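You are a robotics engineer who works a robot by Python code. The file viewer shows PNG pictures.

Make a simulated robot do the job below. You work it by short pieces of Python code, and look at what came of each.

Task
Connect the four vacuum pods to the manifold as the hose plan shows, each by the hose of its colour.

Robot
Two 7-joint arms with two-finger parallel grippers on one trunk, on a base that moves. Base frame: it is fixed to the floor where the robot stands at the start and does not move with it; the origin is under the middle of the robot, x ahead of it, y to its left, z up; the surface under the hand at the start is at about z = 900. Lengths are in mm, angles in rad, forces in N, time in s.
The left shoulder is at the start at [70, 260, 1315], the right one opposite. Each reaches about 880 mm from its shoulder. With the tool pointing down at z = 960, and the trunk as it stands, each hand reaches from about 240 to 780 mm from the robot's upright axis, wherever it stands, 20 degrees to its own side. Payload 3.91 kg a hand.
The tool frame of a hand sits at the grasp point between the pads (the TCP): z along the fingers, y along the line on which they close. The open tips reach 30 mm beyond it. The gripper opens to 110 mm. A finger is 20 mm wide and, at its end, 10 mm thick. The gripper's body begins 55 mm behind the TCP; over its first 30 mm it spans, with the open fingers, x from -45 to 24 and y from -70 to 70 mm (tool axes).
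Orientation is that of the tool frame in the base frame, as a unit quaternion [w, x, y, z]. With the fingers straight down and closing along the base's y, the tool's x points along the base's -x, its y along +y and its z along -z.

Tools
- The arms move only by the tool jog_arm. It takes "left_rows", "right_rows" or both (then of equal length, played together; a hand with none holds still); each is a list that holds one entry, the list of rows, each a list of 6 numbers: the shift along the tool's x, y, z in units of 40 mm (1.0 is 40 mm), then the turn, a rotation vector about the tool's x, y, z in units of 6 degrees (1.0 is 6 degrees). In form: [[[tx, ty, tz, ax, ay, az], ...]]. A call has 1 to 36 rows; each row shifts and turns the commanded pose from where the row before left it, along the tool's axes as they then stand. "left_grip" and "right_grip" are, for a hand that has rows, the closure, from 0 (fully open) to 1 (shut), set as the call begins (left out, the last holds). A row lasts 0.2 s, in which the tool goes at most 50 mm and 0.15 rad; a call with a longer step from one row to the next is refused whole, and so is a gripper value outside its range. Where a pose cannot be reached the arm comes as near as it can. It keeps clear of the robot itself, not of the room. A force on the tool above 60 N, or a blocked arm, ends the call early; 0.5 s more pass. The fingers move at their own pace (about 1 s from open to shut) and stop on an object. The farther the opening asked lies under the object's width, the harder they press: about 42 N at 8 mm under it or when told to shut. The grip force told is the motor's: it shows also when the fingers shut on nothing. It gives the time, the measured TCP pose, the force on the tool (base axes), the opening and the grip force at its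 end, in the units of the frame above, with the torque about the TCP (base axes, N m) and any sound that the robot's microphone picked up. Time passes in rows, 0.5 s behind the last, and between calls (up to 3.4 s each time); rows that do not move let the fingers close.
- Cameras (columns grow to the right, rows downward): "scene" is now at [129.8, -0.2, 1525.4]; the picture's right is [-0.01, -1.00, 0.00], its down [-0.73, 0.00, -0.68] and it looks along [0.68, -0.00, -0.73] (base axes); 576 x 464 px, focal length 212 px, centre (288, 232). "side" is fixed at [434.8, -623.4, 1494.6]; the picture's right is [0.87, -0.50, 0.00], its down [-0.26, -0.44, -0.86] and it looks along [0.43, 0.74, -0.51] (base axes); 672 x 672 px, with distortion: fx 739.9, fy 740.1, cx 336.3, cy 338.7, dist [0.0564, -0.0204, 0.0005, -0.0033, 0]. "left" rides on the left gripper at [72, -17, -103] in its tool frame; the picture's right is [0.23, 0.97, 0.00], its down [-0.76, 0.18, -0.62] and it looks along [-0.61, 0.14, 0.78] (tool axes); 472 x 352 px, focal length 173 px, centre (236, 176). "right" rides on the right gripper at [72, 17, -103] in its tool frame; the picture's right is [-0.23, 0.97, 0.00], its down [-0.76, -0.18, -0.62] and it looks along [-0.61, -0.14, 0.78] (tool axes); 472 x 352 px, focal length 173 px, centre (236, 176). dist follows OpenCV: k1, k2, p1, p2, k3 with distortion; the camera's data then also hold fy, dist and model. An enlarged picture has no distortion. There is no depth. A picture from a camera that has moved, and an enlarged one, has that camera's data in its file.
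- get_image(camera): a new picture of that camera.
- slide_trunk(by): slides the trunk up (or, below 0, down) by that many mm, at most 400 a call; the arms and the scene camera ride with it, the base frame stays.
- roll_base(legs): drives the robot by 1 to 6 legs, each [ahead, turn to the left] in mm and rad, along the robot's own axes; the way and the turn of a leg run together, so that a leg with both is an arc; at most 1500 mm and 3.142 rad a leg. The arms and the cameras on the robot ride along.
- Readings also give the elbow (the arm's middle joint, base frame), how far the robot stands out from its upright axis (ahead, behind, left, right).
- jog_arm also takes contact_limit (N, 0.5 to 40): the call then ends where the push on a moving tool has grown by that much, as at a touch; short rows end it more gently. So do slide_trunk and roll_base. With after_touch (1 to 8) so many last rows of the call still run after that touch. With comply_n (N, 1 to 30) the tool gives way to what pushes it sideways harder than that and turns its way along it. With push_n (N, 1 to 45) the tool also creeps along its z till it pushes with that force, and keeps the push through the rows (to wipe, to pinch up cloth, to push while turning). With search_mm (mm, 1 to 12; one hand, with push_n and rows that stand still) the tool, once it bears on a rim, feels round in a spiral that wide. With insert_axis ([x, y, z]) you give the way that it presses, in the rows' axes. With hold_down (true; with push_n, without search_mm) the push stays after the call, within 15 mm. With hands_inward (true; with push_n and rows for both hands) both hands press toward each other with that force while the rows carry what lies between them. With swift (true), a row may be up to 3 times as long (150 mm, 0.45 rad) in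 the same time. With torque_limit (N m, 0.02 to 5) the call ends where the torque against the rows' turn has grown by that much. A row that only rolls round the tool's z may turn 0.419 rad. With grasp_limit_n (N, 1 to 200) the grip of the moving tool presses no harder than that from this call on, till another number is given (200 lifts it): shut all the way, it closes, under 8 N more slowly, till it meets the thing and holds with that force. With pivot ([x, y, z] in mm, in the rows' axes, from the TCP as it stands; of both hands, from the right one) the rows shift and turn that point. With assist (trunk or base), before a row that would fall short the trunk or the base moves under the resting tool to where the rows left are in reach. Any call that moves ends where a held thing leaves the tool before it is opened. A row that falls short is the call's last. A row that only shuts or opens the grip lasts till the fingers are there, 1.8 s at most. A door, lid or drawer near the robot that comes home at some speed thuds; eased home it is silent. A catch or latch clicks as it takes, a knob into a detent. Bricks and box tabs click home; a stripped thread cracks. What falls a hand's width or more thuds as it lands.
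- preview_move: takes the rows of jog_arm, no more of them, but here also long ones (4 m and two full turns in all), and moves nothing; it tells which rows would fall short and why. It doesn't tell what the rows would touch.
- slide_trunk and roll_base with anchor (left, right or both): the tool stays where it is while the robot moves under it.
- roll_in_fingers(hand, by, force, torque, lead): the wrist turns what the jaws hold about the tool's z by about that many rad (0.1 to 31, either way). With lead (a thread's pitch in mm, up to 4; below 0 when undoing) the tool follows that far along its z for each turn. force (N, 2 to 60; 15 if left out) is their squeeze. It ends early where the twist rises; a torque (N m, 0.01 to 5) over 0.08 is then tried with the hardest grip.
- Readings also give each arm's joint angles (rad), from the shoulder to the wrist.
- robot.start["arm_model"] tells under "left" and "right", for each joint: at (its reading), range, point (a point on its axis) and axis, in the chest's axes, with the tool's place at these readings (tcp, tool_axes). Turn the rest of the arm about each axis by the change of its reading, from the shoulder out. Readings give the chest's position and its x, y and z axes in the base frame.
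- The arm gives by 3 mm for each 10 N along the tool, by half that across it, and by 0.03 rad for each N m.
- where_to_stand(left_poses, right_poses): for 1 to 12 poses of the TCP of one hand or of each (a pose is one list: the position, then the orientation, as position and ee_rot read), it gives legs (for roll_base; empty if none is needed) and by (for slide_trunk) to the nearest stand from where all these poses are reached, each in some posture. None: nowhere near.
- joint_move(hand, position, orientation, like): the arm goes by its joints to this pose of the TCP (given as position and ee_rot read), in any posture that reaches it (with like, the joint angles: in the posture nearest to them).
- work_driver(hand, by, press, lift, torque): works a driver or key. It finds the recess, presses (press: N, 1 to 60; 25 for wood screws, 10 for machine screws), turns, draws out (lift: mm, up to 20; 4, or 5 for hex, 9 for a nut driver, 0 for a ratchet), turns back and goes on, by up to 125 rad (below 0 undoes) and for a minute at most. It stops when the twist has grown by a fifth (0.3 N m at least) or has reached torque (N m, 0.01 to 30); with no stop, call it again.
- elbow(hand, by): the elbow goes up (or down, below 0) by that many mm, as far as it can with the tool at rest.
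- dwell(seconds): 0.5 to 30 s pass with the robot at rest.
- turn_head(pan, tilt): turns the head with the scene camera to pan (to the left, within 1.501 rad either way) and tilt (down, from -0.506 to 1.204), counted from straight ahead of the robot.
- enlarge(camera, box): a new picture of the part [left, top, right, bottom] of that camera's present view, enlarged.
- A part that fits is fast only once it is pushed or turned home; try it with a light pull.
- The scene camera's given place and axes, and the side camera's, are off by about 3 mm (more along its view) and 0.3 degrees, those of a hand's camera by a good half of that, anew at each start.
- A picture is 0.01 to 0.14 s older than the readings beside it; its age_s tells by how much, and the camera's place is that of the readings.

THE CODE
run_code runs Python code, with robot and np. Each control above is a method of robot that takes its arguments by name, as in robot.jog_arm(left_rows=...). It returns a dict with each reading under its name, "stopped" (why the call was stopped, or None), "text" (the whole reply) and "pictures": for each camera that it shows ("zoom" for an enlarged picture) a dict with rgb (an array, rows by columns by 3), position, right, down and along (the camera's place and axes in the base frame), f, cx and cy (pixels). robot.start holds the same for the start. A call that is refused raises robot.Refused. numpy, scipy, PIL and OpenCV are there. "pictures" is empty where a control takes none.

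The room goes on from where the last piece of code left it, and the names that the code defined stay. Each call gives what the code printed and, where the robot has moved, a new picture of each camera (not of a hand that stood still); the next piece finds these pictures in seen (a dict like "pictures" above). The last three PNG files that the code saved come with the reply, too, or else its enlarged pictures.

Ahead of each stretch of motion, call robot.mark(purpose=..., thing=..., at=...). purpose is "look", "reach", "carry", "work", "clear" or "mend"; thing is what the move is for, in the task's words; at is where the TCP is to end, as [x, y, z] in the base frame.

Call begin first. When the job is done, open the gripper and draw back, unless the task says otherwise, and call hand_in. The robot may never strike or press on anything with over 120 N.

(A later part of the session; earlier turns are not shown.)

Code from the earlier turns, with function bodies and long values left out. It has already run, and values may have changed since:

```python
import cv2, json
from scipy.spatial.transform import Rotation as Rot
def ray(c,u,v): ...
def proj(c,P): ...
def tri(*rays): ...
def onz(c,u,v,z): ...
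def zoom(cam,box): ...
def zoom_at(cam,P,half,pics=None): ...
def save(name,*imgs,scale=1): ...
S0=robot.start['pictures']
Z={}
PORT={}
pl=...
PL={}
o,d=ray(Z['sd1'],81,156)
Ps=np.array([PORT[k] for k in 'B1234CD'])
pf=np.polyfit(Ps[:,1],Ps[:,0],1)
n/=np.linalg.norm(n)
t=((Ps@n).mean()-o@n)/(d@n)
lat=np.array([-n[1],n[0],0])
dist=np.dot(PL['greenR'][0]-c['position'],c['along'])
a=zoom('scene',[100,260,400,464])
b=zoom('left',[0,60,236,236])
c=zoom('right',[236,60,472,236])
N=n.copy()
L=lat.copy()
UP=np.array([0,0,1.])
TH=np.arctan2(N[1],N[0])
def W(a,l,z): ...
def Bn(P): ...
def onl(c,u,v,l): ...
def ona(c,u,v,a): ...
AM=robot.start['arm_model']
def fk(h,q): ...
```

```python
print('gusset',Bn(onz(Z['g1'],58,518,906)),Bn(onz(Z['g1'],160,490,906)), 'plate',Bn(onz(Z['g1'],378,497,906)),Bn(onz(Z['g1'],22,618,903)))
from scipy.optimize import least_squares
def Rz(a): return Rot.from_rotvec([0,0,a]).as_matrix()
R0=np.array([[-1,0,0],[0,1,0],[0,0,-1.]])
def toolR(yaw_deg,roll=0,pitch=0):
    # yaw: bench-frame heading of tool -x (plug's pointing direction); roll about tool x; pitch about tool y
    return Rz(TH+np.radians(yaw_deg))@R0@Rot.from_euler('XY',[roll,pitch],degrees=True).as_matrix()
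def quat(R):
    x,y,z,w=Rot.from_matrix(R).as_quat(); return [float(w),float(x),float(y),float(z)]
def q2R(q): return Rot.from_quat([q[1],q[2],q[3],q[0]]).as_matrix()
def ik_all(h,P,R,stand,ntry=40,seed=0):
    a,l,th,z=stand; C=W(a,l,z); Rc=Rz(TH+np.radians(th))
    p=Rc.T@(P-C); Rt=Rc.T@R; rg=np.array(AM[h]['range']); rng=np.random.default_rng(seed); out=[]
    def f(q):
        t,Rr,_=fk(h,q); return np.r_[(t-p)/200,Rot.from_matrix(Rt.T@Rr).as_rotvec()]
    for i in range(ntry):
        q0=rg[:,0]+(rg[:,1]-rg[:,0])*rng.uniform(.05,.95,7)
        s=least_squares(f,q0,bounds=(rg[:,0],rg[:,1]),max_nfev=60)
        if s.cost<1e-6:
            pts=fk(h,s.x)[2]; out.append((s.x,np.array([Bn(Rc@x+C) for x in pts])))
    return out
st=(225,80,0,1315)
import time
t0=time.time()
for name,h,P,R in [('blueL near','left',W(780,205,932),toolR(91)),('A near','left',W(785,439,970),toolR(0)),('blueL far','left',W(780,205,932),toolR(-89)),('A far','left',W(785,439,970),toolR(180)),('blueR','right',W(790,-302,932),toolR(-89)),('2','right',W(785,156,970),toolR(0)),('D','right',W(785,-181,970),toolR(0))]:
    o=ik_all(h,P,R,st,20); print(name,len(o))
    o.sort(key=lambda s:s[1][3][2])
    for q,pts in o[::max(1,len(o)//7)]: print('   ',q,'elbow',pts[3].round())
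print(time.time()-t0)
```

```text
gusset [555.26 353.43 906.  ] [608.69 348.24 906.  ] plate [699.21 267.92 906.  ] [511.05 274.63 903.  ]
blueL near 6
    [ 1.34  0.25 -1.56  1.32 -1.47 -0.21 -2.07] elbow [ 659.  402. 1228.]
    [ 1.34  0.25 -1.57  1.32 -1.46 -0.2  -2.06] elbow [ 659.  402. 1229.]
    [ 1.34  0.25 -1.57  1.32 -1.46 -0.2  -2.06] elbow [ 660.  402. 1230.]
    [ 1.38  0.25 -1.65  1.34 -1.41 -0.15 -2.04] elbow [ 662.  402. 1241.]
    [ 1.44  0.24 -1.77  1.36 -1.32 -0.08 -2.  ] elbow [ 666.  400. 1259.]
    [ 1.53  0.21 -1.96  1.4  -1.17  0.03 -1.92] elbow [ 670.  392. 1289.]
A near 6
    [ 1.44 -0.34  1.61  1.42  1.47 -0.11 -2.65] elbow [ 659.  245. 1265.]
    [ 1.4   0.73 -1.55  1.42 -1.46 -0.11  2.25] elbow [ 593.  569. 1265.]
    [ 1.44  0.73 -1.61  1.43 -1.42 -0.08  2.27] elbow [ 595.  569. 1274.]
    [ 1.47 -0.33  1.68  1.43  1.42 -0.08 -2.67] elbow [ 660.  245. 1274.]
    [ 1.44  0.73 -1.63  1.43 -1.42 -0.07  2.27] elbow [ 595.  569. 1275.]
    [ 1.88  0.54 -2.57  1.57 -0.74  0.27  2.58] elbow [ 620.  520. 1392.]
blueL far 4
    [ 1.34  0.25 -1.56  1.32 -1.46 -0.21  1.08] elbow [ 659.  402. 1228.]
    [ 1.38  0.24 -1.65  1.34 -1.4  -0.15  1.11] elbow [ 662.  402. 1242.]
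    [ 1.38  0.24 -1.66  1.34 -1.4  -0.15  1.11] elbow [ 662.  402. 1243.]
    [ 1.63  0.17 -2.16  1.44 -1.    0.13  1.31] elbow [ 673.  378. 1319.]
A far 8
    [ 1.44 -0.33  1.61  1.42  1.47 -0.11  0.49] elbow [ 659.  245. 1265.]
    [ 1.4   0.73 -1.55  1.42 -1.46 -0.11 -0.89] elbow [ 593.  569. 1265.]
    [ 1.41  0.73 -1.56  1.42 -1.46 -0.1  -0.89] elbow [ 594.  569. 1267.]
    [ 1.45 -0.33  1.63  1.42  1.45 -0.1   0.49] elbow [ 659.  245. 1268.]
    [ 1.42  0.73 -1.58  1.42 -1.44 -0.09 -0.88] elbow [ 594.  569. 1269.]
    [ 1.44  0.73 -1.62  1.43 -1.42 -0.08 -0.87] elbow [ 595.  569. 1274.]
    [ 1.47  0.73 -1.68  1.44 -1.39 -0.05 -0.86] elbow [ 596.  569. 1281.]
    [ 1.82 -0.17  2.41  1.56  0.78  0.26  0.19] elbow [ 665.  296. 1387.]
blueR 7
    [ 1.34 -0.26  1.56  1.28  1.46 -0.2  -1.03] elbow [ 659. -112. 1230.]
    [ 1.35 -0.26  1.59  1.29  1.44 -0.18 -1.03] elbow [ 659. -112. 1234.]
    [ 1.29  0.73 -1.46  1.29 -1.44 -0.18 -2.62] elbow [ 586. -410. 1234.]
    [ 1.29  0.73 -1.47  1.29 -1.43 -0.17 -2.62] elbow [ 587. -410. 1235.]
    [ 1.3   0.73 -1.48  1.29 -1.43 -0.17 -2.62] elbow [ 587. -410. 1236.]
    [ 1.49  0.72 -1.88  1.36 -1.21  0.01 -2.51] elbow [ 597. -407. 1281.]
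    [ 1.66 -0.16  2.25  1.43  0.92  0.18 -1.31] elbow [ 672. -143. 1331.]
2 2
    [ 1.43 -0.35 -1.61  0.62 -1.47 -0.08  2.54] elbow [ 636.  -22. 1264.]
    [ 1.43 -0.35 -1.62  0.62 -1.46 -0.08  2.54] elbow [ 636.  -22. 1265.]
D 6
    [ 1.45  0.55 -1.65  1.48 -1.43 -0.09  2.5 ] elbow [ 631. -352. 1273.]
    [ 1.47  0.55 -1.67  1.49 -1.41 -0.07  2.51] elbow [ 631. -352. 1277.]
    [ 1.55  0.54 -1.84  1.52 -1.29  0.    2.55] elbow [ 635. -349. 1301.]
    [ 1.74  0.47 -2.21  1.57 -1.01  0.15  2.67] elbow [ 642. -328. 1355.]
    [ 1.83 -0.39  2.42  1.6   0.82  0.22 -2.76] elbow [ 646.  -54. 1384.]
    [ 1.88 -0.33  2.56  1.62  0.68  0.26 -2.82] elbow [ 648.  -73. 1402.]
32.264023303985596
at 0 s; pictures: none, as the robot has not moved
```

```python
_AX={h:np.array([np.array(a)/np.linalg.norm(a) for a in AM[h]['axis']]) for h in AM}
_PT={h:np.array(AM[h]['point']) for h in AM}
def rod(ax,t):
    K=np.array([[0,-ax[2],ax[1]],[ax[2],0,-ax[0]],[-ax[1],ax[0],0]]); return np.eye(3)+np.sin(t)*K+(1-np.cos(t))*K@K
def fkj(h,q):
    m=AM[h]; R=np.eye(3); t=np.zeros(3); pts=np.zeros((7,3)); axs=np.zeros((7,3))
    for i in range(7):
        p=_PT[h][i]; pts[i]=R@p+t; axs[i]=R@_AX[h][i]
        Ri=rod(_AX[h][i],q[i]-m['at'][i]); t=t+R@(p-Ri@p); R=R@Ri
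    T=R@np.array(m['tcp'])+t
    J=np.vstack([np.cross(axs,T-pts).T/300,axs.T])
    return T,R@np.array(m['tool_axes']).T,pts,J
def ik(h,p,Rt,q0,it=40,lim=True):
    q=np.array(q0,float); rg=np.array(AM[h]['range'])
    for i in range(it):
        T,R,pts,J=fkj(h,q); e=np.r_[(p-T)/300,Rot.from_matrix(Rt@R.T).as_rotvec()]
        if np.linalg.norm(e)<1e-3: return q,pts,J
        dq=J.T@np.linalg.solve(J@J.T+1e-3*np.eye(6),e); dq*=min(1,0.4/np.abs(dq).max())
        q=q+dq
        if lim: q=np.clip(q,rg[:,0],rg[:,1])
    return None
def sweep(h,P,R,stand,q0):
    a,l,th,z=stand; C=W(a,l,z); Rc=Rz(TH+np.radians(th)); p=Rc.T@(P-C); Rt=Rc.T@R; rg=np.array(AM[h]['range'])
    s=ik(h,p,Rt,q0,150)
    if s is None: return []
    out=[]
    for sg in (1,-1):
        q,pts,J=s; prev=None
        for k in range(40):
            out.append((q.copy(),np.array([Bn(Rc@x+C) for x in pts])))
            nv=np.linalg.svd(J)[2][-1]
            nv=nv*sg*np.sign(nv[2]) if prev is None else nv*np.sign(nv@prev)
            prev=nv; r=ik(h,p,Rt,q+0.12*nv,10,False)
            if r is None or (r[0]<rg[:,0]).any() or (r[0]>rg[:,1]).any(): break
            q,pts,J=r
    out.sort(key=lambda s:s[1][3][2]); return out
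def signdist(pts):
    # distance of the arm's centre line from the sign's top edge
    best=1e9
    for i,j in((1,3),(3,4),(4,5)):
        for t in np.linspace(0,1,15):
            x=pts[i]*(1-t)+pts[j]*t; best=min(best,np.linalg.norm([x[0]-652,x[1]-np.clip(x[1],270,700),x[2]-1167]))
    return best
def toolF(yaw,roll=0,pitch=0): return toolR(yaw+180,roll,pitch)   # plug points along tool +x
tg=[('blueL','left',W(780,205,932),toolF(91)),('A','left',W(803,439,970),toolF(0)),('greenL','left',W(646,98,932),toolF(106)),('B','left',W(803,327,970),toolF(0)),
('blueR','right',W(790,-302,932),toolF(-89)),('greenR','right',W(788,-393,932),toolF(-71)),('2','right',W(803,156,970),toolF(0)),('1','right',W(803,213,970),toolF(0)),('D','right',W(803,-181,970),toolF(0)),
('yelR','right',W(985,47,932),toolF(-86)),('redR','right',W(1016,128,932),toolF(-101))]
def rep(st):
  print(st)
  for name,h,P,R in tg:
    for q0 in ([1.7,0.3,-2.1,1.3,-1,0.1,0],[-1.1,2.5,0.5,1.3,-0.6,0.3,0]):
        o=sweep(h,P,R,st,q0)
        if o: print(name,q0[0],'lo',o[0][0],o[0][1][3].round(),round(signdist(o[0][1])),'| hi',o[-1][0],o[-1][1][3].round(),round(signdist(o[-1][1])))
        elif q0[0]>0: print(name,'none')
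rep((235,140,20,1315)); rep((235,140,20,1260))
a=zoom('scene',[130,290,226,367]); b=zoom('scene',[290,270,386,347]); Z['leg1']=a; Z['leg2']=b
save('a.png',a['rgb'],b['rgb'])
```

```text
(235, 140, 20, 1315)
blueL none
A 1.7 lo [ 1.44 -0.03 -1.6   0.67 -1.45 -0.06 -1.22] [ 578.  495. 1266.] 89 | hi [ 1.74 -0.11 -2.51  1.05 -0.74  0.57 -0.59] [ 582.  481. 1352.] 114
greenL none
B 1.7 lo [ 1.45 -0.25 -1.66  0.61 -1.44 -0.02 -1.06] [ 588.  415. 1268.] 91 | hi [ 1.76 -0.32 -2.56  1.05 -0.64  0.62 -0.33] [ 589.  401. 1356.] 111
blueR 1.7 lo [ 0.46  1.33 -0.59  1.58 -1.46 -0.22  0.45] [ 580. -398. 1231.] 462 | hi [ 1.94  1.34 -2.53  1.66 -0.97  0.03  0.62] [ 614. -387. 1329.] 462
blueR -1.1 lo [-1.1   1.84  0.46  1.67 -0.9   0.06  0.65] [ 621. -381. 1342.] 462 | hi [-1.05  2.35 -0.38  1.73 -0.01  0.2   1.04] [ 708. -259. 1419.] 462
greenR 1.7 lo [ 0.18  1.35 -0.26  1.31 -1.44 -0.19 -0.21] [ 558. -411. 1233.] 462 | hi [ 1.97  1.44 -2.54  1.43 -1.01  0.13  0.02] [ 584. -407. 1318.] 462
greenR -1.1 lo [-1.13  1.71  0.55  1.43 -1.    0.14  0.02] [ 585. -406. 1320.] 462 | hi [-1.04  2.22 -0.48  1.53  0.04  0.35  0.6 ] [ 685. -304. 1402.] 462
2 1.7 lo [ 1.48  0.4  -1.7   1.56 -1.41 -0.09 -0.06] [ 767.  -71. 1277.] 189 | hi [ 1.89  0.17 -2.54  1.68 -0.64  0.23  0.24] [ 749.   -1. 1409.] 186
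1 1.7 lo [ 1.48  0.25 -1.69  1.39 -1.41 -0.06 -0.08] [ 761.  -14. 1276.] 162 | hi [ 1.86  0.05 -2.5   1.54 -0.66  0.31  0.28] [ 737.   46. 1399.] 155
D 1.7 lo [ 1.24  1.22 -1.41  1.8  -1.45 -0.14 -0.66] [ 650. -354. 1268.] 462 | hi [ 1.98  1.1  -2.51  1.86 -0.98  0.02 -0.54] [ 674. -328. 1367.] 462
D -1.1 lo [-1.11  2.08  0.53  1.87 -0.91  0.04 -0.52] [ 677. -320. 1378.] 462 | hi [-0.99  2.54 -0.19  1.9  -0.15  0.14 -0.29] [ 722. -194. 1460.] 457
yelR 1.7 lo [ 1.37  0.08 -2.23  0.05 -1.27  0.65  0.42] [ 736.   41. 1219.] 250 | hi [ 1.6   0.27 -2.54  0.82 -0.78  0.62  1.08] [ 766.  -33. 1301.] 334
redR none
(235, 140, 20, 1260)
blueL none
A 1.7 lo [ 1.58 -0.01 -1.72  0.81 -1.47  0.11 -1.1 ] [ 578.  507. 1258.] 84 | hi [ 1.87 -0.1  -2.53  1.14 -0.72  0.64 -0.53] [ 575.  481. 1345.] 107
greenL none
B 1.7 lo [ 1.58 -0.22 -1.75  0.77 -1.45  0.14 -0.93] [ 591.  428. 1260.] 85 | hi [ 1.9  -0.31 -2.56  1.14 -0.6   0.68 -0.27] [ 581.  401. 1349.] 104
blueR 1.7 lo [ 0.92  1.44 -1.04  1.67 -1.47 -0.09  0.54] [ 583. -406. 1226.] 448 | hi [ 2.13  1.4  -2.49  1.72 -1.2   0.04  0.62] [ 594. -400. 1283.] 448
blueR -1.1 lo [-1.1   1.72  0.77  1.71 -1.23  0.02  0.6 ] [ 592. -402. 1276.] 448 | hi [-0.88  2.41 -0.5   1.81 -0.01  0.26  1.05] [ 693. -250. 1413.] 448
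greenR 1.7 lo [ 0.35  1.49 -0.45  1.41 -1.46 -0.06 -0.11] [ 558. -420. 1227.] 448 | hi [ 2.19  1.51 -2.49  1.46 -1.28  0.07 -0.04] [ 563. -418. 1264.] 448
greenR -1.1 lo [-1.08  1.62  0.8   1.46 -1.3   0.05 -0.05] [ 563. -419. 1261.] 448 | hi [-0.83  2.26 -0.59  1.61 -0.02  0.41  0.57] [ 668. -302. 1394.] 448
2 1.7 lo [ 1.62  0.41 -1.74  1.64 -1.42  0.03  0.  ] [ 769.  -74. 1271.] 189 | hi [ 2.03  0.17 -2.56  1.75 -0.62  0.31  0.28] [ 733.   -4. 1404.] 185
1 1.7 lo [ 1.61  0.26 -1.73  1.47 -1.43  0.05 -0.01] [ 764.  -16. 1269.] 161 | hi [ 2.    0.04 -2.52  1.61 -0.63  0.39  0.33] [ 723.   42. 1393.] 152
D 1.7 lo [ 1.64  1.24 -1.75  1.88 -1.45 -0.01 -0.59] [ 651. -357. 1265.] 448 | hi [ 2.13  1.13 -2.48  1.92 -1.13  0.09 -0.52] [ 658. -339. 1334.] 448
D -1.1 lo [-1.13  1.96  0.86  1.9  -1.24  0.06 -0.55] [ 655. -347. 1312.] 448 | hi [-0.81  2.53 -0.2   1.96 -0.25  0.22 -0.3 ] [ 694. -206. 1449.] 445
yelR 1.7 lo [ 1.48  0.28 -1.62  0.4  -1.46  0.03  0.4 ] [ 764.  -26. 1224.] 316 | hi [ 1.72  0.3  -2.53  0.92 -0.85  0.63  1.07] [ 766.  -44. 1291.] 337
redR none
at 0 s; pictures: a.png
```

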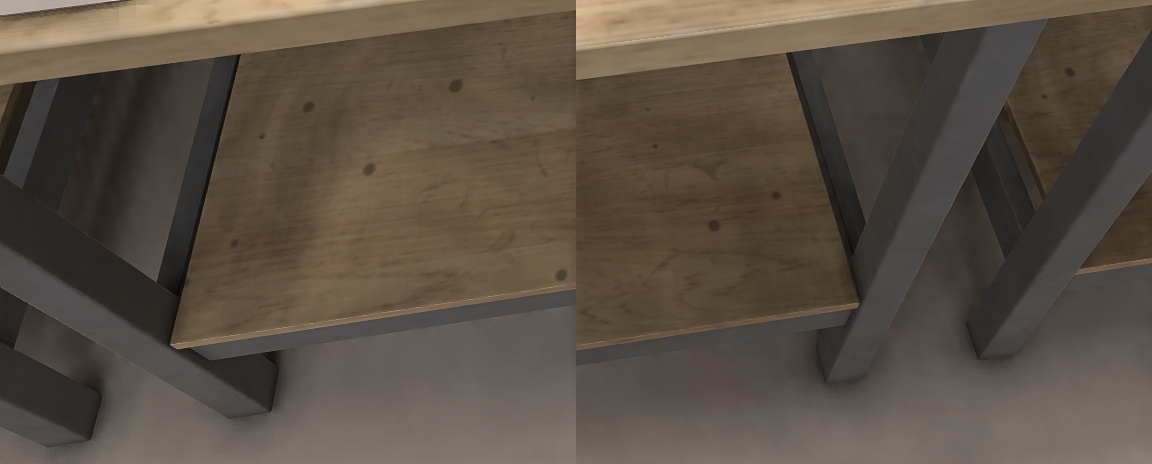

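```python
print(Bn(onz(Z['leg1'],230,418,0)),Bn(onz(Z['leg1'],272,411,0)),Bn(onz(Z['leg2'],828-576,383,0)),Bn(onz(Z['leg2'],862-576,379,0)))
print(Bn(ona(Z['leg2'],858-576,305,545)),Bn(ona(Z['leg1'],172,346,545)))
tg0=tg
tg=tg0[:7]+[('4','right',W(803,45,970),toolF(0))]
rep((235,100,0,1315)); rep((235,70,3,1330))
tg=tg0[7:]+[('3','right',W(803,100,970),toolF(0)),('redR lean','right',W(1012,128,932),toolF(-101,8))]
rep((235,100,30,1315)); rep((235,100,35,1280))
print(Bn(toolF(-101,8)[:,2]))
```

```text
[555.1 680.    0. ] [555.36 637.75   0.  ] [ 552.65 -383.83    0.  ] [ 551.14 -423.21    0.  ]
[ 545.   -370.55  262.33] [545.   619.06 273.39]
(235, 100, 0, 1315)
blueL 1.7 lo [ 1.36  0.21 -1.63  1.35 -1.43 -0.18  1.15] [ 673.  409. 1236.] 72 | hi [ 1.78 -0.01 -2.52  1.52 -0.63  0.25  1.56] [ 680.  339. 1371.] 119
A 1.7 lo [ 1.45  0.68 -1.63  1.41 -1.42 -0.07 -0.85] [ 616.  574. 1274.] 99 | hi [ 1.86  0.5  -2.54  1.54 -0.75  0.28 -0.54] [ 638.  526. 1389.] 143
greenL 1.7 lo [ 1.37 -0.01 -1.74  1.71 -1.43 -0.22  2.  ] [ 675.  326. 1236.] 62 | hi [ 1.88 -0.33 -2.52  1.82 -0.5   0.08  2.32] [ 648.  221. 1400.] 162
B 1.7 lo [ 1.46  0.47 -1.65  1.43 -1.42 -0.08 -0.61] [ 654.  503. 1274.] 104 | hi [ 1.86  0.27 -2.52  1.57 -0.7   0.28 -0.28] [ 666.  444. 1397.] 144
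blueR 1.7 lo [ 1.26  0.78 -1.42  1.31 -1.45 -0.19  0.49] [ 583. -404. 1231.] 573 | hi [ 1.78  0.62 -2.53  1.48 -0.75  0.24  0.86] [ 621. -366. 1356.] 571
greenR 1.7 lo [ 1.24  0.87 -1.36  1.11 -1.44 -0.17 -0.12] [ 561. -429. 1234.] 573 | hi [ 1.74  0.76 -2.5   1.31 -0.8   0.31  0.29] [ 593. -407. 1340.] 572
2 1.7 lo [ 1.45 -0.29 -1.68  0.71 -1.44 -0.02 -0.56] [ 656.  -23. 1269.] 189 | hi [ 1.77 -0.38 -2.52  1.09 -0.66  0.59  0.09] [ 647.   -2. 1360.] 170
4 1.7 lo [ 1.47  0.06 -1.69  1.19 -1.42 -0.04 -0.44] [ 682. -152. 1274.] 271 | hi [ 1.85 -0.13 -2.53  1.4  -0.61  0.42  0.04] [ 670.  -92. 1392.] 263
(235, 70, 3, 1330)
blueL 1.7 lo [ 1.31  0.2  -1.57  1.28 -1.45 -0.23  1.03] [ 652.  397. 1232.] 64 | hi [ 1.75 -0.02 -2.54  1.47 -0.61  0.26  1.49] [ 668.  329. 1372.] 118
A 1.7 lo [ 1.4   0.63 -1.58  1.26 -1.42 -0.1  -1.  ] [ 600.  547. 1274.] 97 | hi [ 1.82  0.45 -2.56  1.44 -0.71  0.32 -0.61] [ 626.  501. 1390.] 140
greenL 1.7 lo [ 1.35  0.01 -1.76  1.71 -1.41 -0.25  1.92] [ 660.  327. 1241.] 63 | hi [ 1.85 -0.32 -2.55  1.81 -0.48  0.05  2.25] [ 645.  216. 1403.] 164
B 1.7 lo [ 1.41  0.44 -1.6   1.33 -1.44 -0.12 -0.74] [ 634.  485. 1272.] 99 | hi [ 1.82  0.24 -2.54  1.5  -0.67  0.3  -0.35] [ 653.  426. 1398.] 143
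blueR 1.7 lo [ 1.21  0.82 -1.4   1.4  -1.43 -0.22  0.58] [ 597. -427. 1236.] 588 | hi [ 1.76  0.65 -2.53  1.54 -0.73  0.17  0.93] [ 640. -385. 1364.] 579
greenR 1.7 lo [ 1.13  0.92 -1.24  1.22 -1.45 -0.24 -0.03] [ 566. -456. 1231.] 588 | hi [ 1.73  0.81 -2.49  1.41 -0.79  0.23  0.36] [ 607. -432. 1350.] 588
2 1.7 lo [ 1.39 -0.32 -1.55  0.57 -1.46 -0.16 -0.64] [ 654.  -21. 1266.] 189 | hi [ 1.73 -0.39 -2.53  1.04 -0.67  0.59  0.13] [ 652.   -8. 1359.] 171
4 1.7 lo [ 1.41  0.06 -1.61  1.15 -1.46 -0.13 -0.43] [ 692. -158. 1267.] 271 | hi [ 1.81 -0.14 -2.54  1.38 -0.61  0.4   0.08] [ 682.  -98. 1395.] 265
(235, 100, 30, 1315)
1 1.7 lo [ 1.46  0.41 -1.67  1.52 -1.43 -0.09  0.06] [ 796.  -17. 1273.] 162 | hi [ 1.88  0.19 -2.51  1.64 -0.68  0.24  0.37] [ 769.   44. 1403.] 158
D 1.7 lo [ 0.78  1.41 -0.96  1.97 -1.47 -0.17 -0.53] [ 675. -373. 1266.] 451 | hi [ 2.07  1.36 -2.5   2.   -1.13 -0.09 -0.48] [ 692. -360. 1339.] 451
D -1.1 lo [-1.11  1.77  0.69  2.   -1.14 -0.09 -0.48] [ 691. -361. 1336.] 451 | hi [-0.93  2.49 -0.43  2.04  0.    0.03 -0.23] [ 764. -171. 1469.] 446
yelR 1.7 lo [ 1.29  0.57 -1.31  0.73 -1.46 -0.24  0.56] [ 795.  -85. 1229.] 369 | hi [ 1.68  0.5  -2.53  1.08 -0.76  0.47  1.19] [ 804.  -63. 1327.] 362
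redR 1.7 lo [ 1.41  0.14 -2.54  0.23 -1.    0.87  1.17] [ 762.   64. 1229.] 241 | hi [ 1.49  0.2  -2.53  0.47 -0.9   0.78  1.31] [ 776.   43. 1259.] 272
3 1.7 lo [ 1.42  0.71 -1.62  1.81 -1.46 -0.15  0.05] [ 800. -131. 1267.] 227 | hi [ 1.91  0.48 -2.52  1.89 -0.74  0.07  0.24] [ 793.  -63. 1406.] 227
redR lean 1.7 lo [ 0.8   0.14  0.    1.    0.1  -1.69 -1.05] [ 704.   10. 1077.] 271 | hi [ 1.61  0.29 -2.53  0.87 -0.77  0.45  1.53] [ 791.   13. 1305.] 299
(235, 100, 35, 1280)
1 1.7 lo [ 1.57  0.54 -1.72  1.69 -1.42 -0.02  0.18] [ 817.  -18. 1274.] 161 | hi [ 1.97  0.33 -2.51  1.78 -0.72  0.22  0.4 ] [ 785.   38. 1398.] 158
D 1.7 lo [ 2.28  1.61 -2.42  2.07 -1.46 -0.09 -0.5 ] [ 674. -373. 1265.] 418 | hi [-0.72  2.42 -0.6   2.12 -0.04  0.05 -0.3 ] [ 755. -176. 1467.] 418
D -1.1 lo [ 2.3   1.62 -2.43  2.07 -1.46 -0.09 -0.5 ] [ 674. -373. 1265.] 418 | hi [-0.76  2.46 -0.63  2.12  0.04  0.05 -0.28] [ 760. -160. 1467.] 416
yelR 1.7 lo [ 1.41  0.79 -1.55  1.04 -1.43 -0.05  0.79] [ 816. -111. 1233.] 374 | hi [ 1.81  0.66 -2.56  1.26 -0.8   0.41  1.21] [ 818.  -77. 1328.] 370
redR 1.7 lo [ 1.43  0.24 -1.91  0.05 -1.41  0.36  0.66] [ 780.   87. 1218.] 227 | hi [ 1.69  0.43 -2.55  0.89 -0.82  0.62  1.46] [ 811.   13. 1295.] 312
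3 1.7 lo [ 1.54  0.84 -1.69  1.97 -1.45 -0.07  0.16] [ 817. -131. 1267.] 227 | hi [ 2.02  0.63 -2.53  2.01 -0.82  0.06  0.27] [ 804.  -75. 1394.] 227
3 -1.1 lo [-1.12  2.51  0.62  2.01 -0.82  0.06  0.27] [ 804.  -76. 1393.] 227 | hi [-1.09  2.55  0.54  2.02 -0.75  0.07  0.28] [ 800.  -65. 1405.] 227
redR lean 1.7 lo [ 1.34  0.57 -1.31  0.78 -1.45 -0.35  0.97] [ 813.  -30. 1212.] 324 | hi [ 1.75  0.46 -2.55  1.1  -0.78  0.37  1.58] [ 812.   -1. 1316.] 314
[ 0.14 -0.03 -0.99]
at 0 s; pictures: none, as the robot has not moved
```

```python
from scipy.interpolate import PchipInterpolator
from scipy.spatial.transform import RotationSpline, Slerp
ST=dict(robot.start)
def upd(r,show=True):
    global ST
    for k,v in r.items():
        if k not in('pictures',): ST[k]=v
    if show: status()
    return r
def pose(h): return np.array(ST[h+'_position'],float), q2R(ST[h+'_ee_rot'])
def standnow():
    x,y,t=ST['robot x, y, heading']; c=Bn(ST['chest position']); return (c[0],c[1],np.degrees(t-TH),c[2])
def armpts(h):
    C=np.array(ST['chest position']); Rc=np.array(ST['chest axes']).T
    return np.array([Bn(Rc@x+C) for x in fkj(h,ST[h+'_joint angles'])[2]])
def status():
    print('t',ST['time_s'],'stopped',ST.get('stopped'),'stand',np.round(standnow(),1))
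    for h in('left','right'):
        p,R=pose(h); x=Bn(R[:,0]); z=Bn(R[:,2])
        print(' ',h,Bn(p).round(1),'yaw %.1f'%np.degrees(np.arctan2(x[1],x[0])),'z',z.round(3),'F',Bn(ST[h+'_ft_force']).round(1),'w',ST[h+'_grip_width'],'g',ST[h+'_grasp_force'],'q',np.array(ST[h+'_joint angles']),'elb',Bn(ST[h+'_elbow']).round(),'sign %d'%signdist(armpts(h)))
def torows(p,R,Ps,Rs):
    rows=[]
    for P2,R2 in zip(Ps,Rs):
        rows.append([float(x) for x in np.r_[R.T@(P2-p)/40,np.degrees(Rot.from_matrix(R.T@R2).as_rotvec())/6]]); p,R=P2,R2
    return rows
def curve(h,wps,n,start=None,ease=True):
    # wps: list of (fraction of the time, position, R); flowing path through them
    p,R=pose(h) if start is None else start
    ts=[0]+[w[0] for w in wps]; PP=np.array([p]+[w[1] for w in wps]); RR=Rot.from_matrix([R]+[w[2] for w in wps])
    u=np.arange(1,n+1)/n
    if ease: u=0.4*u+0.6*(3*u**2-2*u**3)
    u=np.clip(u,0,1)
    Ps=PchipInterpolator(ts,PP)(u); Rs=Slerp(ts,RR)(u).as_matrix()
    return Ps,Rs
def path(h,wps,n,start=None,ease=True):
    p,R=pose(h) if start is None else start
    Ps,Rs=curve(h,wps,n,start,ease); rows=torows(p,R,Ps,Rs); a=np.array(rows)
    ms,mr=np.linalg.norm(a[:,:3],axis=1).max()*40,np.radians(np.linalg.norm(a[:,3:],axis=1).max()*6)
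    assert ms<49.5 and mr<0.148,(ms,mr)
    return rows
tg=tg0[:7]+[('2pre','right',W(765,156,1000),toolF(0))]
S1=(235,103,3,1315); rep(S1)
def relto(S,P,R):
    C=W(S[0],S[1],0); Rc=Rz(TH+np.radians(S[2])); x,y,t=ST['robot x, y, heading']
    return Rz(t)@Rc.T@(P-C)+np.array([x,y,0]), Rz(t)@Rc.T@R
for h,P,R in(('left',W(775,190,1265),toolF(91)),('right',W(780,-302,1130),toolF(-89))):
    o=sweep(h,P,R,S1,[1.9,0.3,-2.1,1.3,-1,0.1,0]); print(h,relto(S1,P,R)[0])
    for q,pts in o[::3]: print('  ',q,pts[3].round())
print(robot.where_to_stand(left_poses=[list(t[2])+quat(t[3]) for t in tg0[:4]],right_poses=[list(t[2])+quat(t[3]) for t in tg0[4:7]])['text'])
```

```text
(235, 103, 3, 1315)
blueL 1.7 lo [ 1.37  0.12 -1.63  1.26 -1.43 -0.17  1.1 ] [ 661.  402. 1237.] 69 | hi [ 1.77 -0.08 -2.51  1.45 -0.64  0.3   1.54] [ 666.  338. 1365.] 114
A 1.7 lo [ 1.45  0.59 -1.64  1.33 -1.42 -0.06 -0.88] [ 611.  567. 1275.] 98 | hi [ 1.85  0.41 -2.53  1.49 -0.74  0.32 -0.54] [ 631.  519. 1387.] 140
greenL 1.7 lo [ 1.37 -0.07 -1.74  1.64 -1.43 -0.21  1.95] [ 660.  328. 1236.] 59 | hi [ 1.88 -0.38 -2.5   1.76 -0.5   0.12  2.29] [ 635.  227. 1397.] 160
B 1.7 lo [ 1.46  0.38 -1.66  1.35 -1.42 -0.07 -0.65] [ 646.  496. 1274.] 103 | hi [ 1.84  0.19 -2.51  1.51 -0.7   0.32 -0.29] [ 656.  439. 1393.] 142
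blueR 1.7 lo [ 1.25  0.87 -1.42  1.38 -1.44 -0.18  0.52] [ 587. -410. 1235.] 559 | hi [ 1.8   0.71 -2.55  1.53 -0.75  0.21  0.86] [ 627. -371. 1358.] 559
greenR 1.7 lo [ 1.17  0.96 -1.27  1.17 -1.46 -0.2  -0.11] [ 561. -433. 1230.] 559 | hi [ 1.77  0.85 -2.52  1.36 -0.81  0.28  0.28] [ 596. -411. 1342.] 559
2 1.7 lo [ 1.44 -0.17 -1.64  0.87 -1.46 -0.07 -0.47] [ 677.  -38. 1266.] 189 | hi [ 1.82 -0.32 -2.56  1.2  -0.58  0.55  0.18] [ 660.    1. 1376.] 175
2pre 1.7 lo [ 1.53 -0.11 -1.69  1.2  -1.45 -0.   -0.21] [ 686.  -63. 1295.] 162 | hi [ 1.95 -0.31 -2.53  1.42 -0.52  0.49  0.31] [ 650.   -2. 1422.] 162
left [ 545.65   58.96 1265.  ]
   [ 2.16  0.05 -1.86  1.36 -1.47  0.63  1.21] [ 611.  374. 1519.]
   [ 2.23  0.04 -1.99  1.4  -1.32  0.71  1.28] [ 599.  369. 1538.]
   [ 2.33  0.01 -2.17  1.46 -1.07  0.81  1.39] [ 580.  359. 1562.]
   [ 2.41 -0.04 -2.34  1.51 -0.81  0.88  1.52] [ 561.  344. 1581.]
   [ 2.48 -0.09 -2.5   1.54 -0.54  0.93  1.66] [ 544.  326. 1596.]
right [ 525.39 -432.64 1130.  ]
   [ 2.03  0.89 -2.05  1.64 -1.43  0.27  0.74] [ 572. -417. 1417.]
   [ 2.12  0.85 -2.22  1.66 -1.32  0.33  0.77] [ 570. -410. 1438.]
   [ 2.24  0.78 -2.47  1.7  -1.13  0.41  0.83] [ 568. -394. 1471.]
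legs: [[0.0, 0.321], [237.2, 0.0], [0.0, -0.059]]
by: -100.0
at 0 s; pictures: scene, side
```

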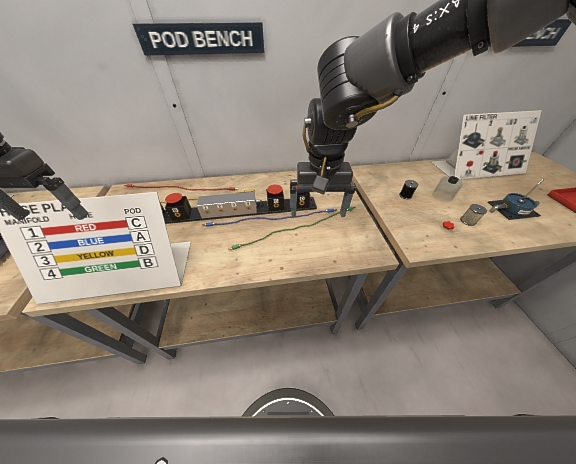

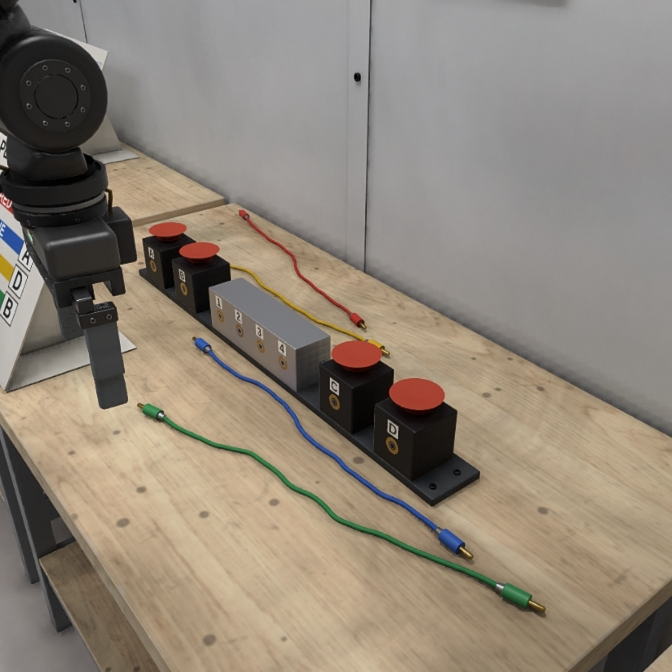

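```python
OBS=[]   # (camera name, camera dict, point name, u, v)
def cam_only(c): return {k:v for k,v in c.items() if k!='rgb'}
def find_ring(c,P,show=None):
    u,v=proj(c,P); img=c['rgb']; H,Wd=img.shape[:2]
    ring=np.array([proj(c,P+9.5*(np.cos(t)*L+np.sin(t)*UP)) for t in np.linspace(0,6.28,24)])
    rad=np.abs(ring-[u,v]).max()
    hsv=cv2.cvtColor(np.ascontiguousarray(img),cv2.COLOR_RGB2HSV).astype(int)
    m=((hsv[...,0]>12)&(hsv[...,0]<26)&(hsv[...,1]>125)&(hsv[...,2]>55)).astype(np.uint8)
    yy,xx=np.mgrid[:H,:Wd]; m[np.hypot(xx-u,yy-v)>2.0*rad]=0
    m=cv2.morphologyEx(m,cv2.MORPH_CLOSE,np.ones((3,3),np.uint8))
    k,lab,stt,cen=cv2.connectedComponentsWithStats(m)
    if k<2: return None
    i=1+np.argmax(stt[1:,4]); pts=np.argwhere(lab==i)[:,::-1].astype(np.int32)
    hull=cv2.convexHull(pts); M=cv2.moments(hull)
    if M['m00']<5: return None
    cu,cv_=M['m10']/M['m00'],M['m01']/M['m00']
    ratio=M['m00']/cv2.contourArea(ring.astype(np.float32))
    if show is not None:
        cv2.polylines(show,[hull],True,(0,255,0),1); cv2.circle(show,(int(round(u)),int(round(v))),2,(255,0,255),-1)
    return cu+0.5,cv_+0.5,ratio
def look_ports(cam,names,half=None,pics=None,add=True):
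    c0=robot.get_image(camera=cam)['pictures'][cam]; H,Wd=c0['rgb'].shape[:2]; half=half or Wd/12; tiles=[]; res=[]
    for k in names:
        u,v=proj(c0,PORT[k])
        if not(3<u<Wd-3 and 3<v<H-3) or (PORT[k]-c0['position'])@c0['along']<=0: continue
        c=zoom_at(cam,PORT[k],half,{cam:c0}); sh=c['rgb'].copy(); f=find_ring(c,PORT[k],sh); u,v=proj(c,PORT[k])
        pad=np.pad(sh,((100,100),(100,100),(0,0))); ui,vi=int(np.clip(u,0,sh.shape[1]-1)),int(np.clip(v,0,sh.shape[0]-1))
        tiles.append(pad[vi:vi+200,ui:ui+200])
        if f:
            print(cam,k,np.round(f,2),'on face',Bn(ona(c,f[0],f[1],PORT[k]@N)).round(1)); res.append((cam,cam_only(c),k,f[0],f[1]))
    return res,tiles
o1,t1=look_ports('right','12CD'); o2,t2=look_ports('left','CD'); o3,t3=look_ports('side','AB1234CD'); o4,t4=look_ports('scene','B1234CD')
save('a.png',*t1,*t2); save('b.png',*t3); save('c.png',*t4)
```

```text
right 1 [236.56 184.8    1.15] on face [816.7 210.1 951.3]
right 2 [241.29 182.87   1.12] on face [816.4 154.6 951.3]
right C [242.21 183.17   1.32] on face [816.3 -69.9 950.7]
right D [245.15 174.79   0.76] on face [ 816.2 -178.   946.4]
left C [245.64 176.61   1.24] on face [816.3 -66.8 945.2]
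left D [231.41 176.53   1.24] on face [ 816.2 -176.5  945. ]
side A [335.79 335.24   1.29] on face [816.4 439.1 945.5]
side B [333.48 340.74   1.29] on face [816.  328.7 945.4]
side 1 [330.83 342.27   1.2 ] on face [816.7 214.2 944.1]
side 2 [333.9  339.39   1.11] on face [816.4 157.4 944.4]
side 3 [332.01 343.47   1.19] on face [816.4 101.7 943.9]
side 4 [333.86 341.58   1.19] on face [816.7  46.1 943.3]
side C [332.89 341.66   1.21] on face [816.3 -70.7 943.2]
side D [330.57 345.33   1.24] on face [ 816.2 -180.8  942.7]
scene B [285.42 230.21   1.24] on face [816.  327.3 948.9]
scene 1 [288.45 228.53   1.13] on face [816.7 212.3 948.2]
scene 2 [288.83 229.69   1.15] on face [816.4 156.2 948.2]
scene 3 [287.65 230.72   1.15] on face [816.4 100.4 948.3]
scene 4 [285.52 229.18   1.16] on face [816.7  44.7 947.8]
scene C [290.   231.51   1.26] on face [816.3 -71.1 947.9]
scene D [288.09 228.92   1.26] on face [ 816.2 -180.9  947.9]
at 0 s; pictures: a.png, b.png, c.png
```

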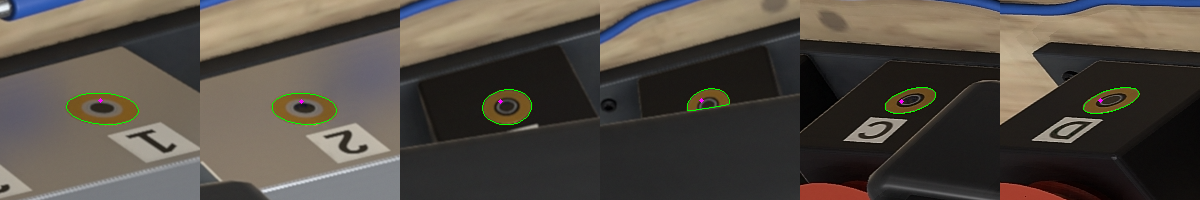

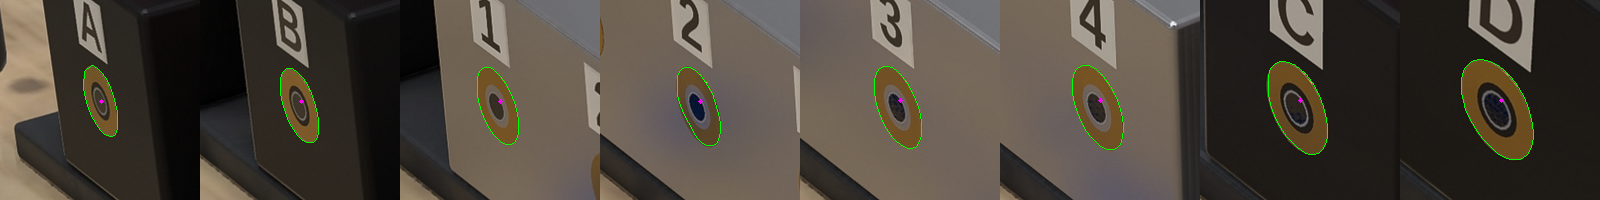

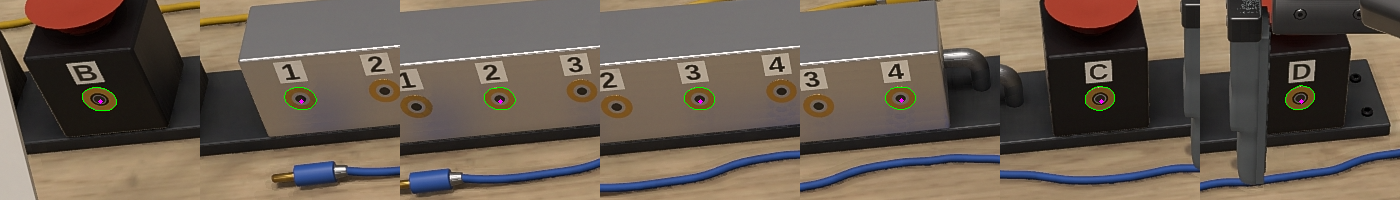

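```python
OBS+= [o for o in o1 if o[2]!='D']+o2+o3+o4
for k,(a,b) in pl.items():
    for c,u,v in a: OBS.append(('scene' if c.startswith('sc') else 'side',cam_only(Z[c]),k+'tip',u,v))
Z['r0g']=zoom_at('right',PL['greenL'][0],40); Z['r0b']=zoom_at('right',PL['blueL'][0],40); Z['l0g']=zoom_at('left',PL['greenL'][0],40)
save('a.png',Z['r0g']['rgb'],Z['r0b']['rgb'],Z['l0g']['rgb'])
P,R=relto(S1,W(780,-302,1130),toolF(-89))
robot.mark(purpose='reach',thing='blue hose, right end',at=[float(x) for x in P])
r=upd(robot.joint_move(hand='right',position=[float(x) for x in P],orientation=quat(R),like=[2.2,0.8,-2.38,1.69,-1.2,0.38,0.8]))
P,R=relto(S1,W(775,190,1265),toolF(91))
robot.mark(purpose='reach',thing='blue hose, left end',at=[float(x) for x in P])
r=upd(robot.joint_move(hand='left',position=[float(x) for x in P],orientation=quat(R),like=[2.43,-0.05,-2.4,1.52,-0.72,0.9,1.57]))
print(r['text'])
```

```text
t 4.6 stopped None stand [   0.9    0.3   -8.1 1313.6]
  left [ 508.5  404.4 1259.1] yaw 172.0 z [ 0.  0. -1.] F [-0.1  0.  -0.5] w 110.1 g 0.0 q [-0.37  2.4   0.31  1.84 -1.13  0.67  2.29] elb [ 270.  475. 1569.] sign 316
  right [ 459.  -502.3 1129.5] yaw -100.2 z [ 0.  0. -1.] F [-0.3  0.1  0. ] w 109.9 g 0.0 q [ 2.19  0.82 -2.36  1.67 -1.22  0.37  0.8 ] elb [ 234. -560. 1453.] sign 810
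t 10.6 stopped None stand [   0.1    0.8   -8.1 1314.7]
  left [ 548.2  -19.3 1264.9] yaw 79.8 z [-0.  0. -1.] F [-0.7  0.1 -0.6] w 110.1 g 0.1 q [ 2.41 -0.04 -2.35  1.5  -0.81  0.89  1.51] elb [ 367.  173. 1584.] sign 421
  right [ 458.7 -502.2 1129.4] yaw -100.1 z [ 0.  0. -1.] F [-0.3  0.7 -0.5] w 109.9 g 0.0 q [ 2.18  0.82 -2.36  1.67 -1.22  0.37  0.8 ] elb [ 231. -560. 1456.] sign 809
time_s: 10.6
left_position: [545.4, 58.2, 1264.9]
left_ee_rot: [-0.001, 0.72, 0.694, 0.0]
left_ft_force: [-0.7, 0.0, -0.6]
left_moment: [0.03, 0.0, 0.0]
left_grip_width: 110.1
left_grasp_force: 0.1
left_joint angles: [2.409, -0.042, -2.347, 1.497, -0.812, 0.89, 1.515]
left_elbow: [339.2, 223.1, 1583.7]
right_position: [525.0, -432.4, 1129.4]
right_ee_rot: [0.001, -0.695, 0.719, 0.0]
right_ft_force: [-0.4, 0.6, -0.5]
right_moment: [-0.02, -0.01, 0.0]
right_grip_width: 109.9
right_grasp_force: 0.0
right_joint angles: [2.183, 0.817, -2.358, 1.674, -1.215, 0.372, 0.796]
right_elbow: [307.7, -521.8, 1456.1]
trunk travel left (down, up): [-825.0, 115.0]
robot x, y, heading: [1.9, -0.2, 0.001]
stands out: [616.0, 284.0, 326.0, 605.0]
chest position: [0.0, 0.8, 1314.7]
chest axes: [[1.0, 0.0, -0.0003], [0.0, 1.0, 0.0002], [0.0003, -0.0002, 1.0]]
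head pan, tilt: [-0.005, 0.822]
at 11 s; pictures: scene, right, left, side, a.png
```

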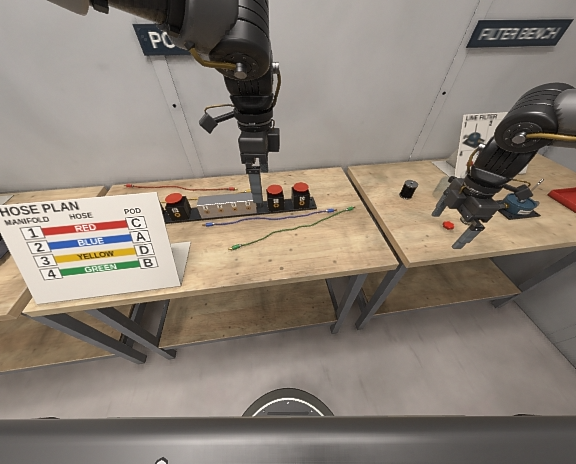

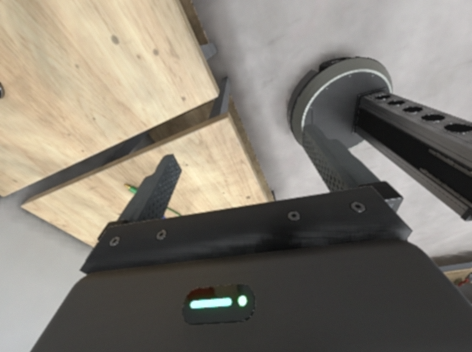

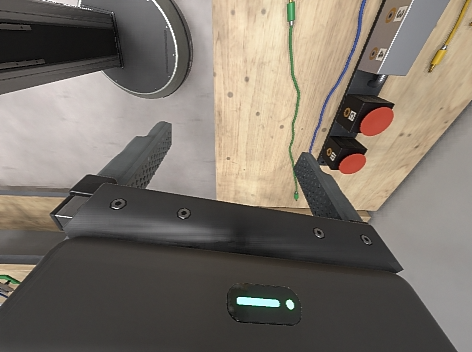

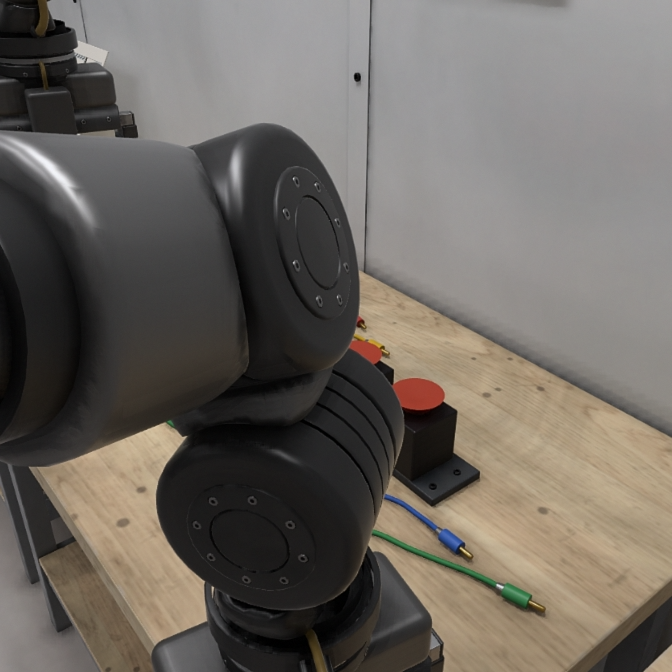

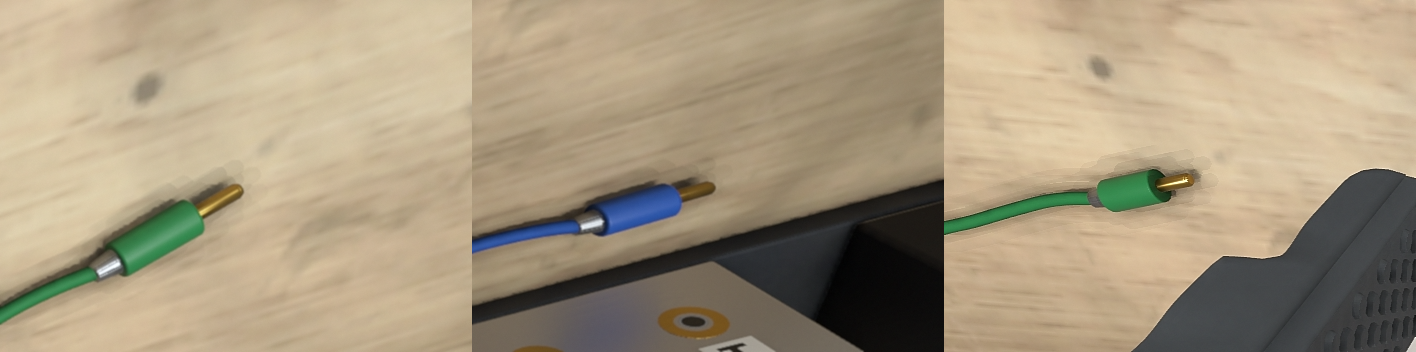

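```python
OBS+=[('right',cam_only(Z['r0g']),'greenLtip',241,188.5),('right',cam_only(Z['r0b']),'blueLtip',713-472,187),('left',cam_only(Z['l0g']),'greenLtip',1191-944,179.5)]
o1,t1=look_ports('left','34CD'); save('a.png',*t1); pend=o1
x,y,t=ST['robot x, y, heading']; T=W(S1[0],S1[1],0)[:2]-[x,y]; d=np.arctan2(T[1],T[0])
legs=[[0,float(d-t)],[float(np.linalg.norm(T)),0],[0,float(TH+np.radians(S1[2])-d)]]; print(legs)
robot.mark(purpose='reach',thing='blue hose',at=[float(v) for v in W(780,-302,1130)])
r=upd(robot.roll_base(legs=legs)); print(r['text'][:300])
```

```text
left 3 [252.26  91.32   1.21] on face [816.4 100.9 952.9]
left 4 [248.51 173.24   1.19] on face [816.7  45.8 952.2]
left C [245.22 175.09   1.27] on face [816.3 -68.5 951.5]
left D [243.7  172.6    1.28] on face [ 816.2 -176.9  950.9]
[[0, 0.5582498624044266], [255.07423761978464, 0], [0, -0.36530955942188215]]
t 15.7 stopped None stand [ 235.4   97.9    1.1 1315.5]
  left [ 779.9  168.1 1264.5] yaw 89.1 z [-0.  0. -1.] F [-0.1  0.4  0.8] w 110.1 g 0.0 q [ 2.41 -0.04 -2.35  1.5  -0.81  0.89  1.51] elb [ 568.  327. 1581.] sign 331
  right [ 772.2 -322.5 1128.9] yaw -90.6 z [ 0.  0. -1.] F [0.7 1.  0.2] w 109.9 g 0.0 q [ 2.18  0.82 -2.35  1.67 -1.22  0.37  0.79] elb [ 554. -414. 1457.] sign 568
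time_s: 15.7
left_position: [748.4, 276.5, 1264.5]
left_ee_rot: [-0.001, 0.661, 0.75, 0.0]
left_ft_force: [-0.2, 0.4, 0.8]
left_moment: [-0.03, -0.02, -0.03]
left_grip_width: 110.1
left_grasp_force: 0.0
left_joint angles: [2.409, -0.042, -2.347, 1.497, -0.813, 0.89, 1.511]
left_elbow: [515.9, 404.3,
at 16 s; pictures: scene, right, left, side, a.png
```

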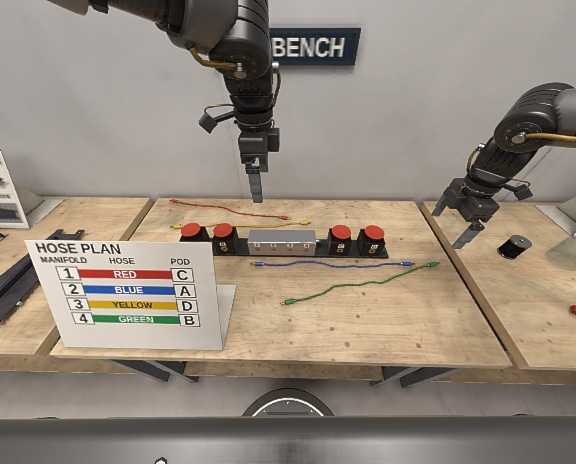

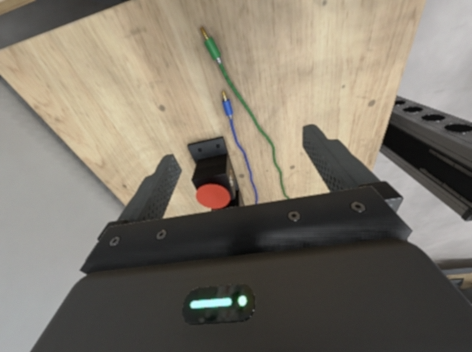

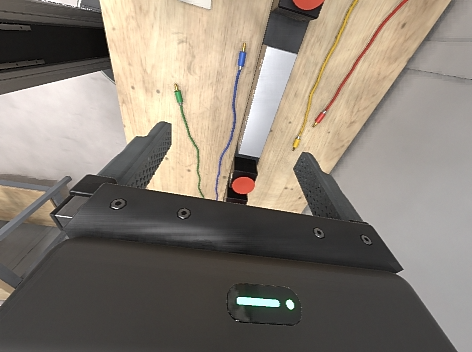

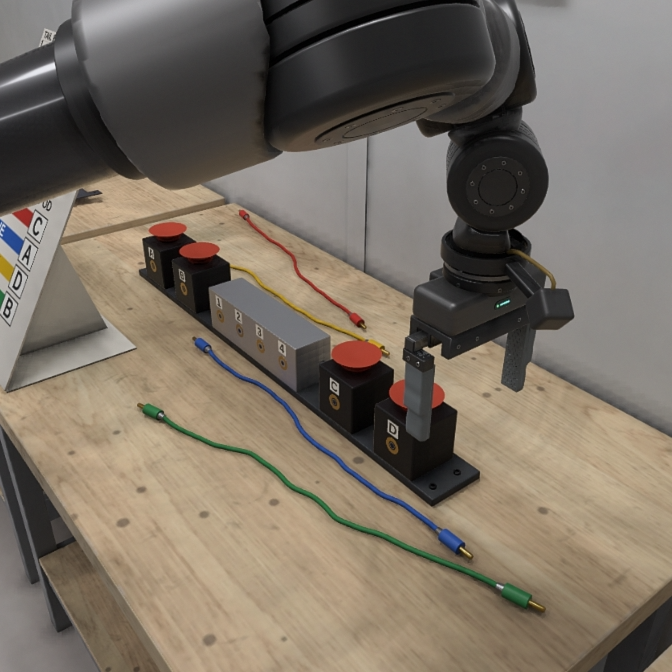

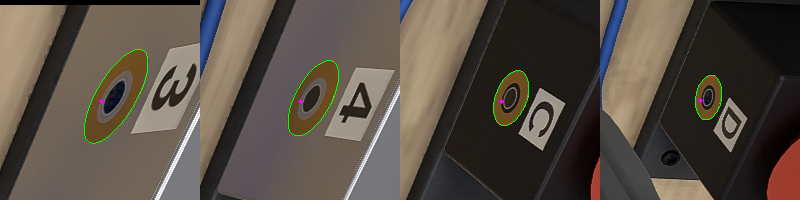

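```python
OBS+=pend
o1,t1=look_ports('scene','B1234CD'); save('a.png',*t1); OBS+=o1
def tile(cam,P,half=None,sz=160,mark=True,pics=None):
    c0=(pics or robot.get_image(camera=cam)['pictures'])[cam]; c=zoom_at(cam,P,half or c0['rgb'].shape[1]/12,{cam:c0})
    u,v=proj(c,P); u0=int(np.clip(u-sz//2,0,c['rgb'].shape[1]-sz)); v0=int(np.clip(v-sz//2,0,c['rgb'].shape[0]-sz))
    c=dict(c); c['rgb']=c['rgb'][v0:v0+sz,u0:u0+sz].copy(); c['cx']-=u0; c['cy']-=v0; return c
def up2(c,s=2):
    c=dict(c); c['rgb']=cv2.resize(c['rgb'],None,fx=s,fy=s,interpolation=cv2.INTER_CUBIC); c['f']*=s; c['cx']*=s; c['cy']*=s; return c
mid=lambda k:(PL[k][0]+PL[k][1])/2
T1=[up2(tile(c,mid(k),sz=200)) for c,k in(('left','blueL'),('left','greenL'),('left','yelR'),('left','redR'))]
T2=[up2(tile(c,mid(k),sz=240)) for c,k in(('right','blueR'),('right','greenR'))]
save('b.png',*[t['rgb'] for t in T1]); save('c.png',*[t['rgb'] for t in T2])
for t,k in zip(T1+T2,['blueL','greenL','yelR','redR','blueR','greenR']): print(k,proj(t,PL[k][0]),proj(t,PL[k][1]))
```

```text
scene B [283.99 227.48   1.24] on face [816.  328.1 950.3]
scene 1 [285.4  230.44   1.07] on face [816.7 213.4 949.3]
scene 2 [286.92 229.09   1.17] on face [816.4 157.3 949.5]
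scene 3 [287.99 227.67   1.14] on face [816.4 101.6 949.3]
scene 4 [289.28 229.04   1.14] on face [816.7  45.8 949. ]
scene C [287.77 229.38   1.26] on face [816.3 -69.8 949.1]
scene D [288.81 229.55   1.24] on face [ 816.2 -179.7  948.8]
blueL [230.8   35.84] [174.83 353.39]
greenL [166.23  67.81] [232.31 323.08]
yelR [167.52 286.32] [238.63 111.26]
redR [129.64 300.61] [278.88  95.65]
blueR [191.73  61.92] [286.78 404.22]
greenR [111.54  15.62] [357.54 445.93]
at 16 s; pictures: a.png, b.png, c.png
```

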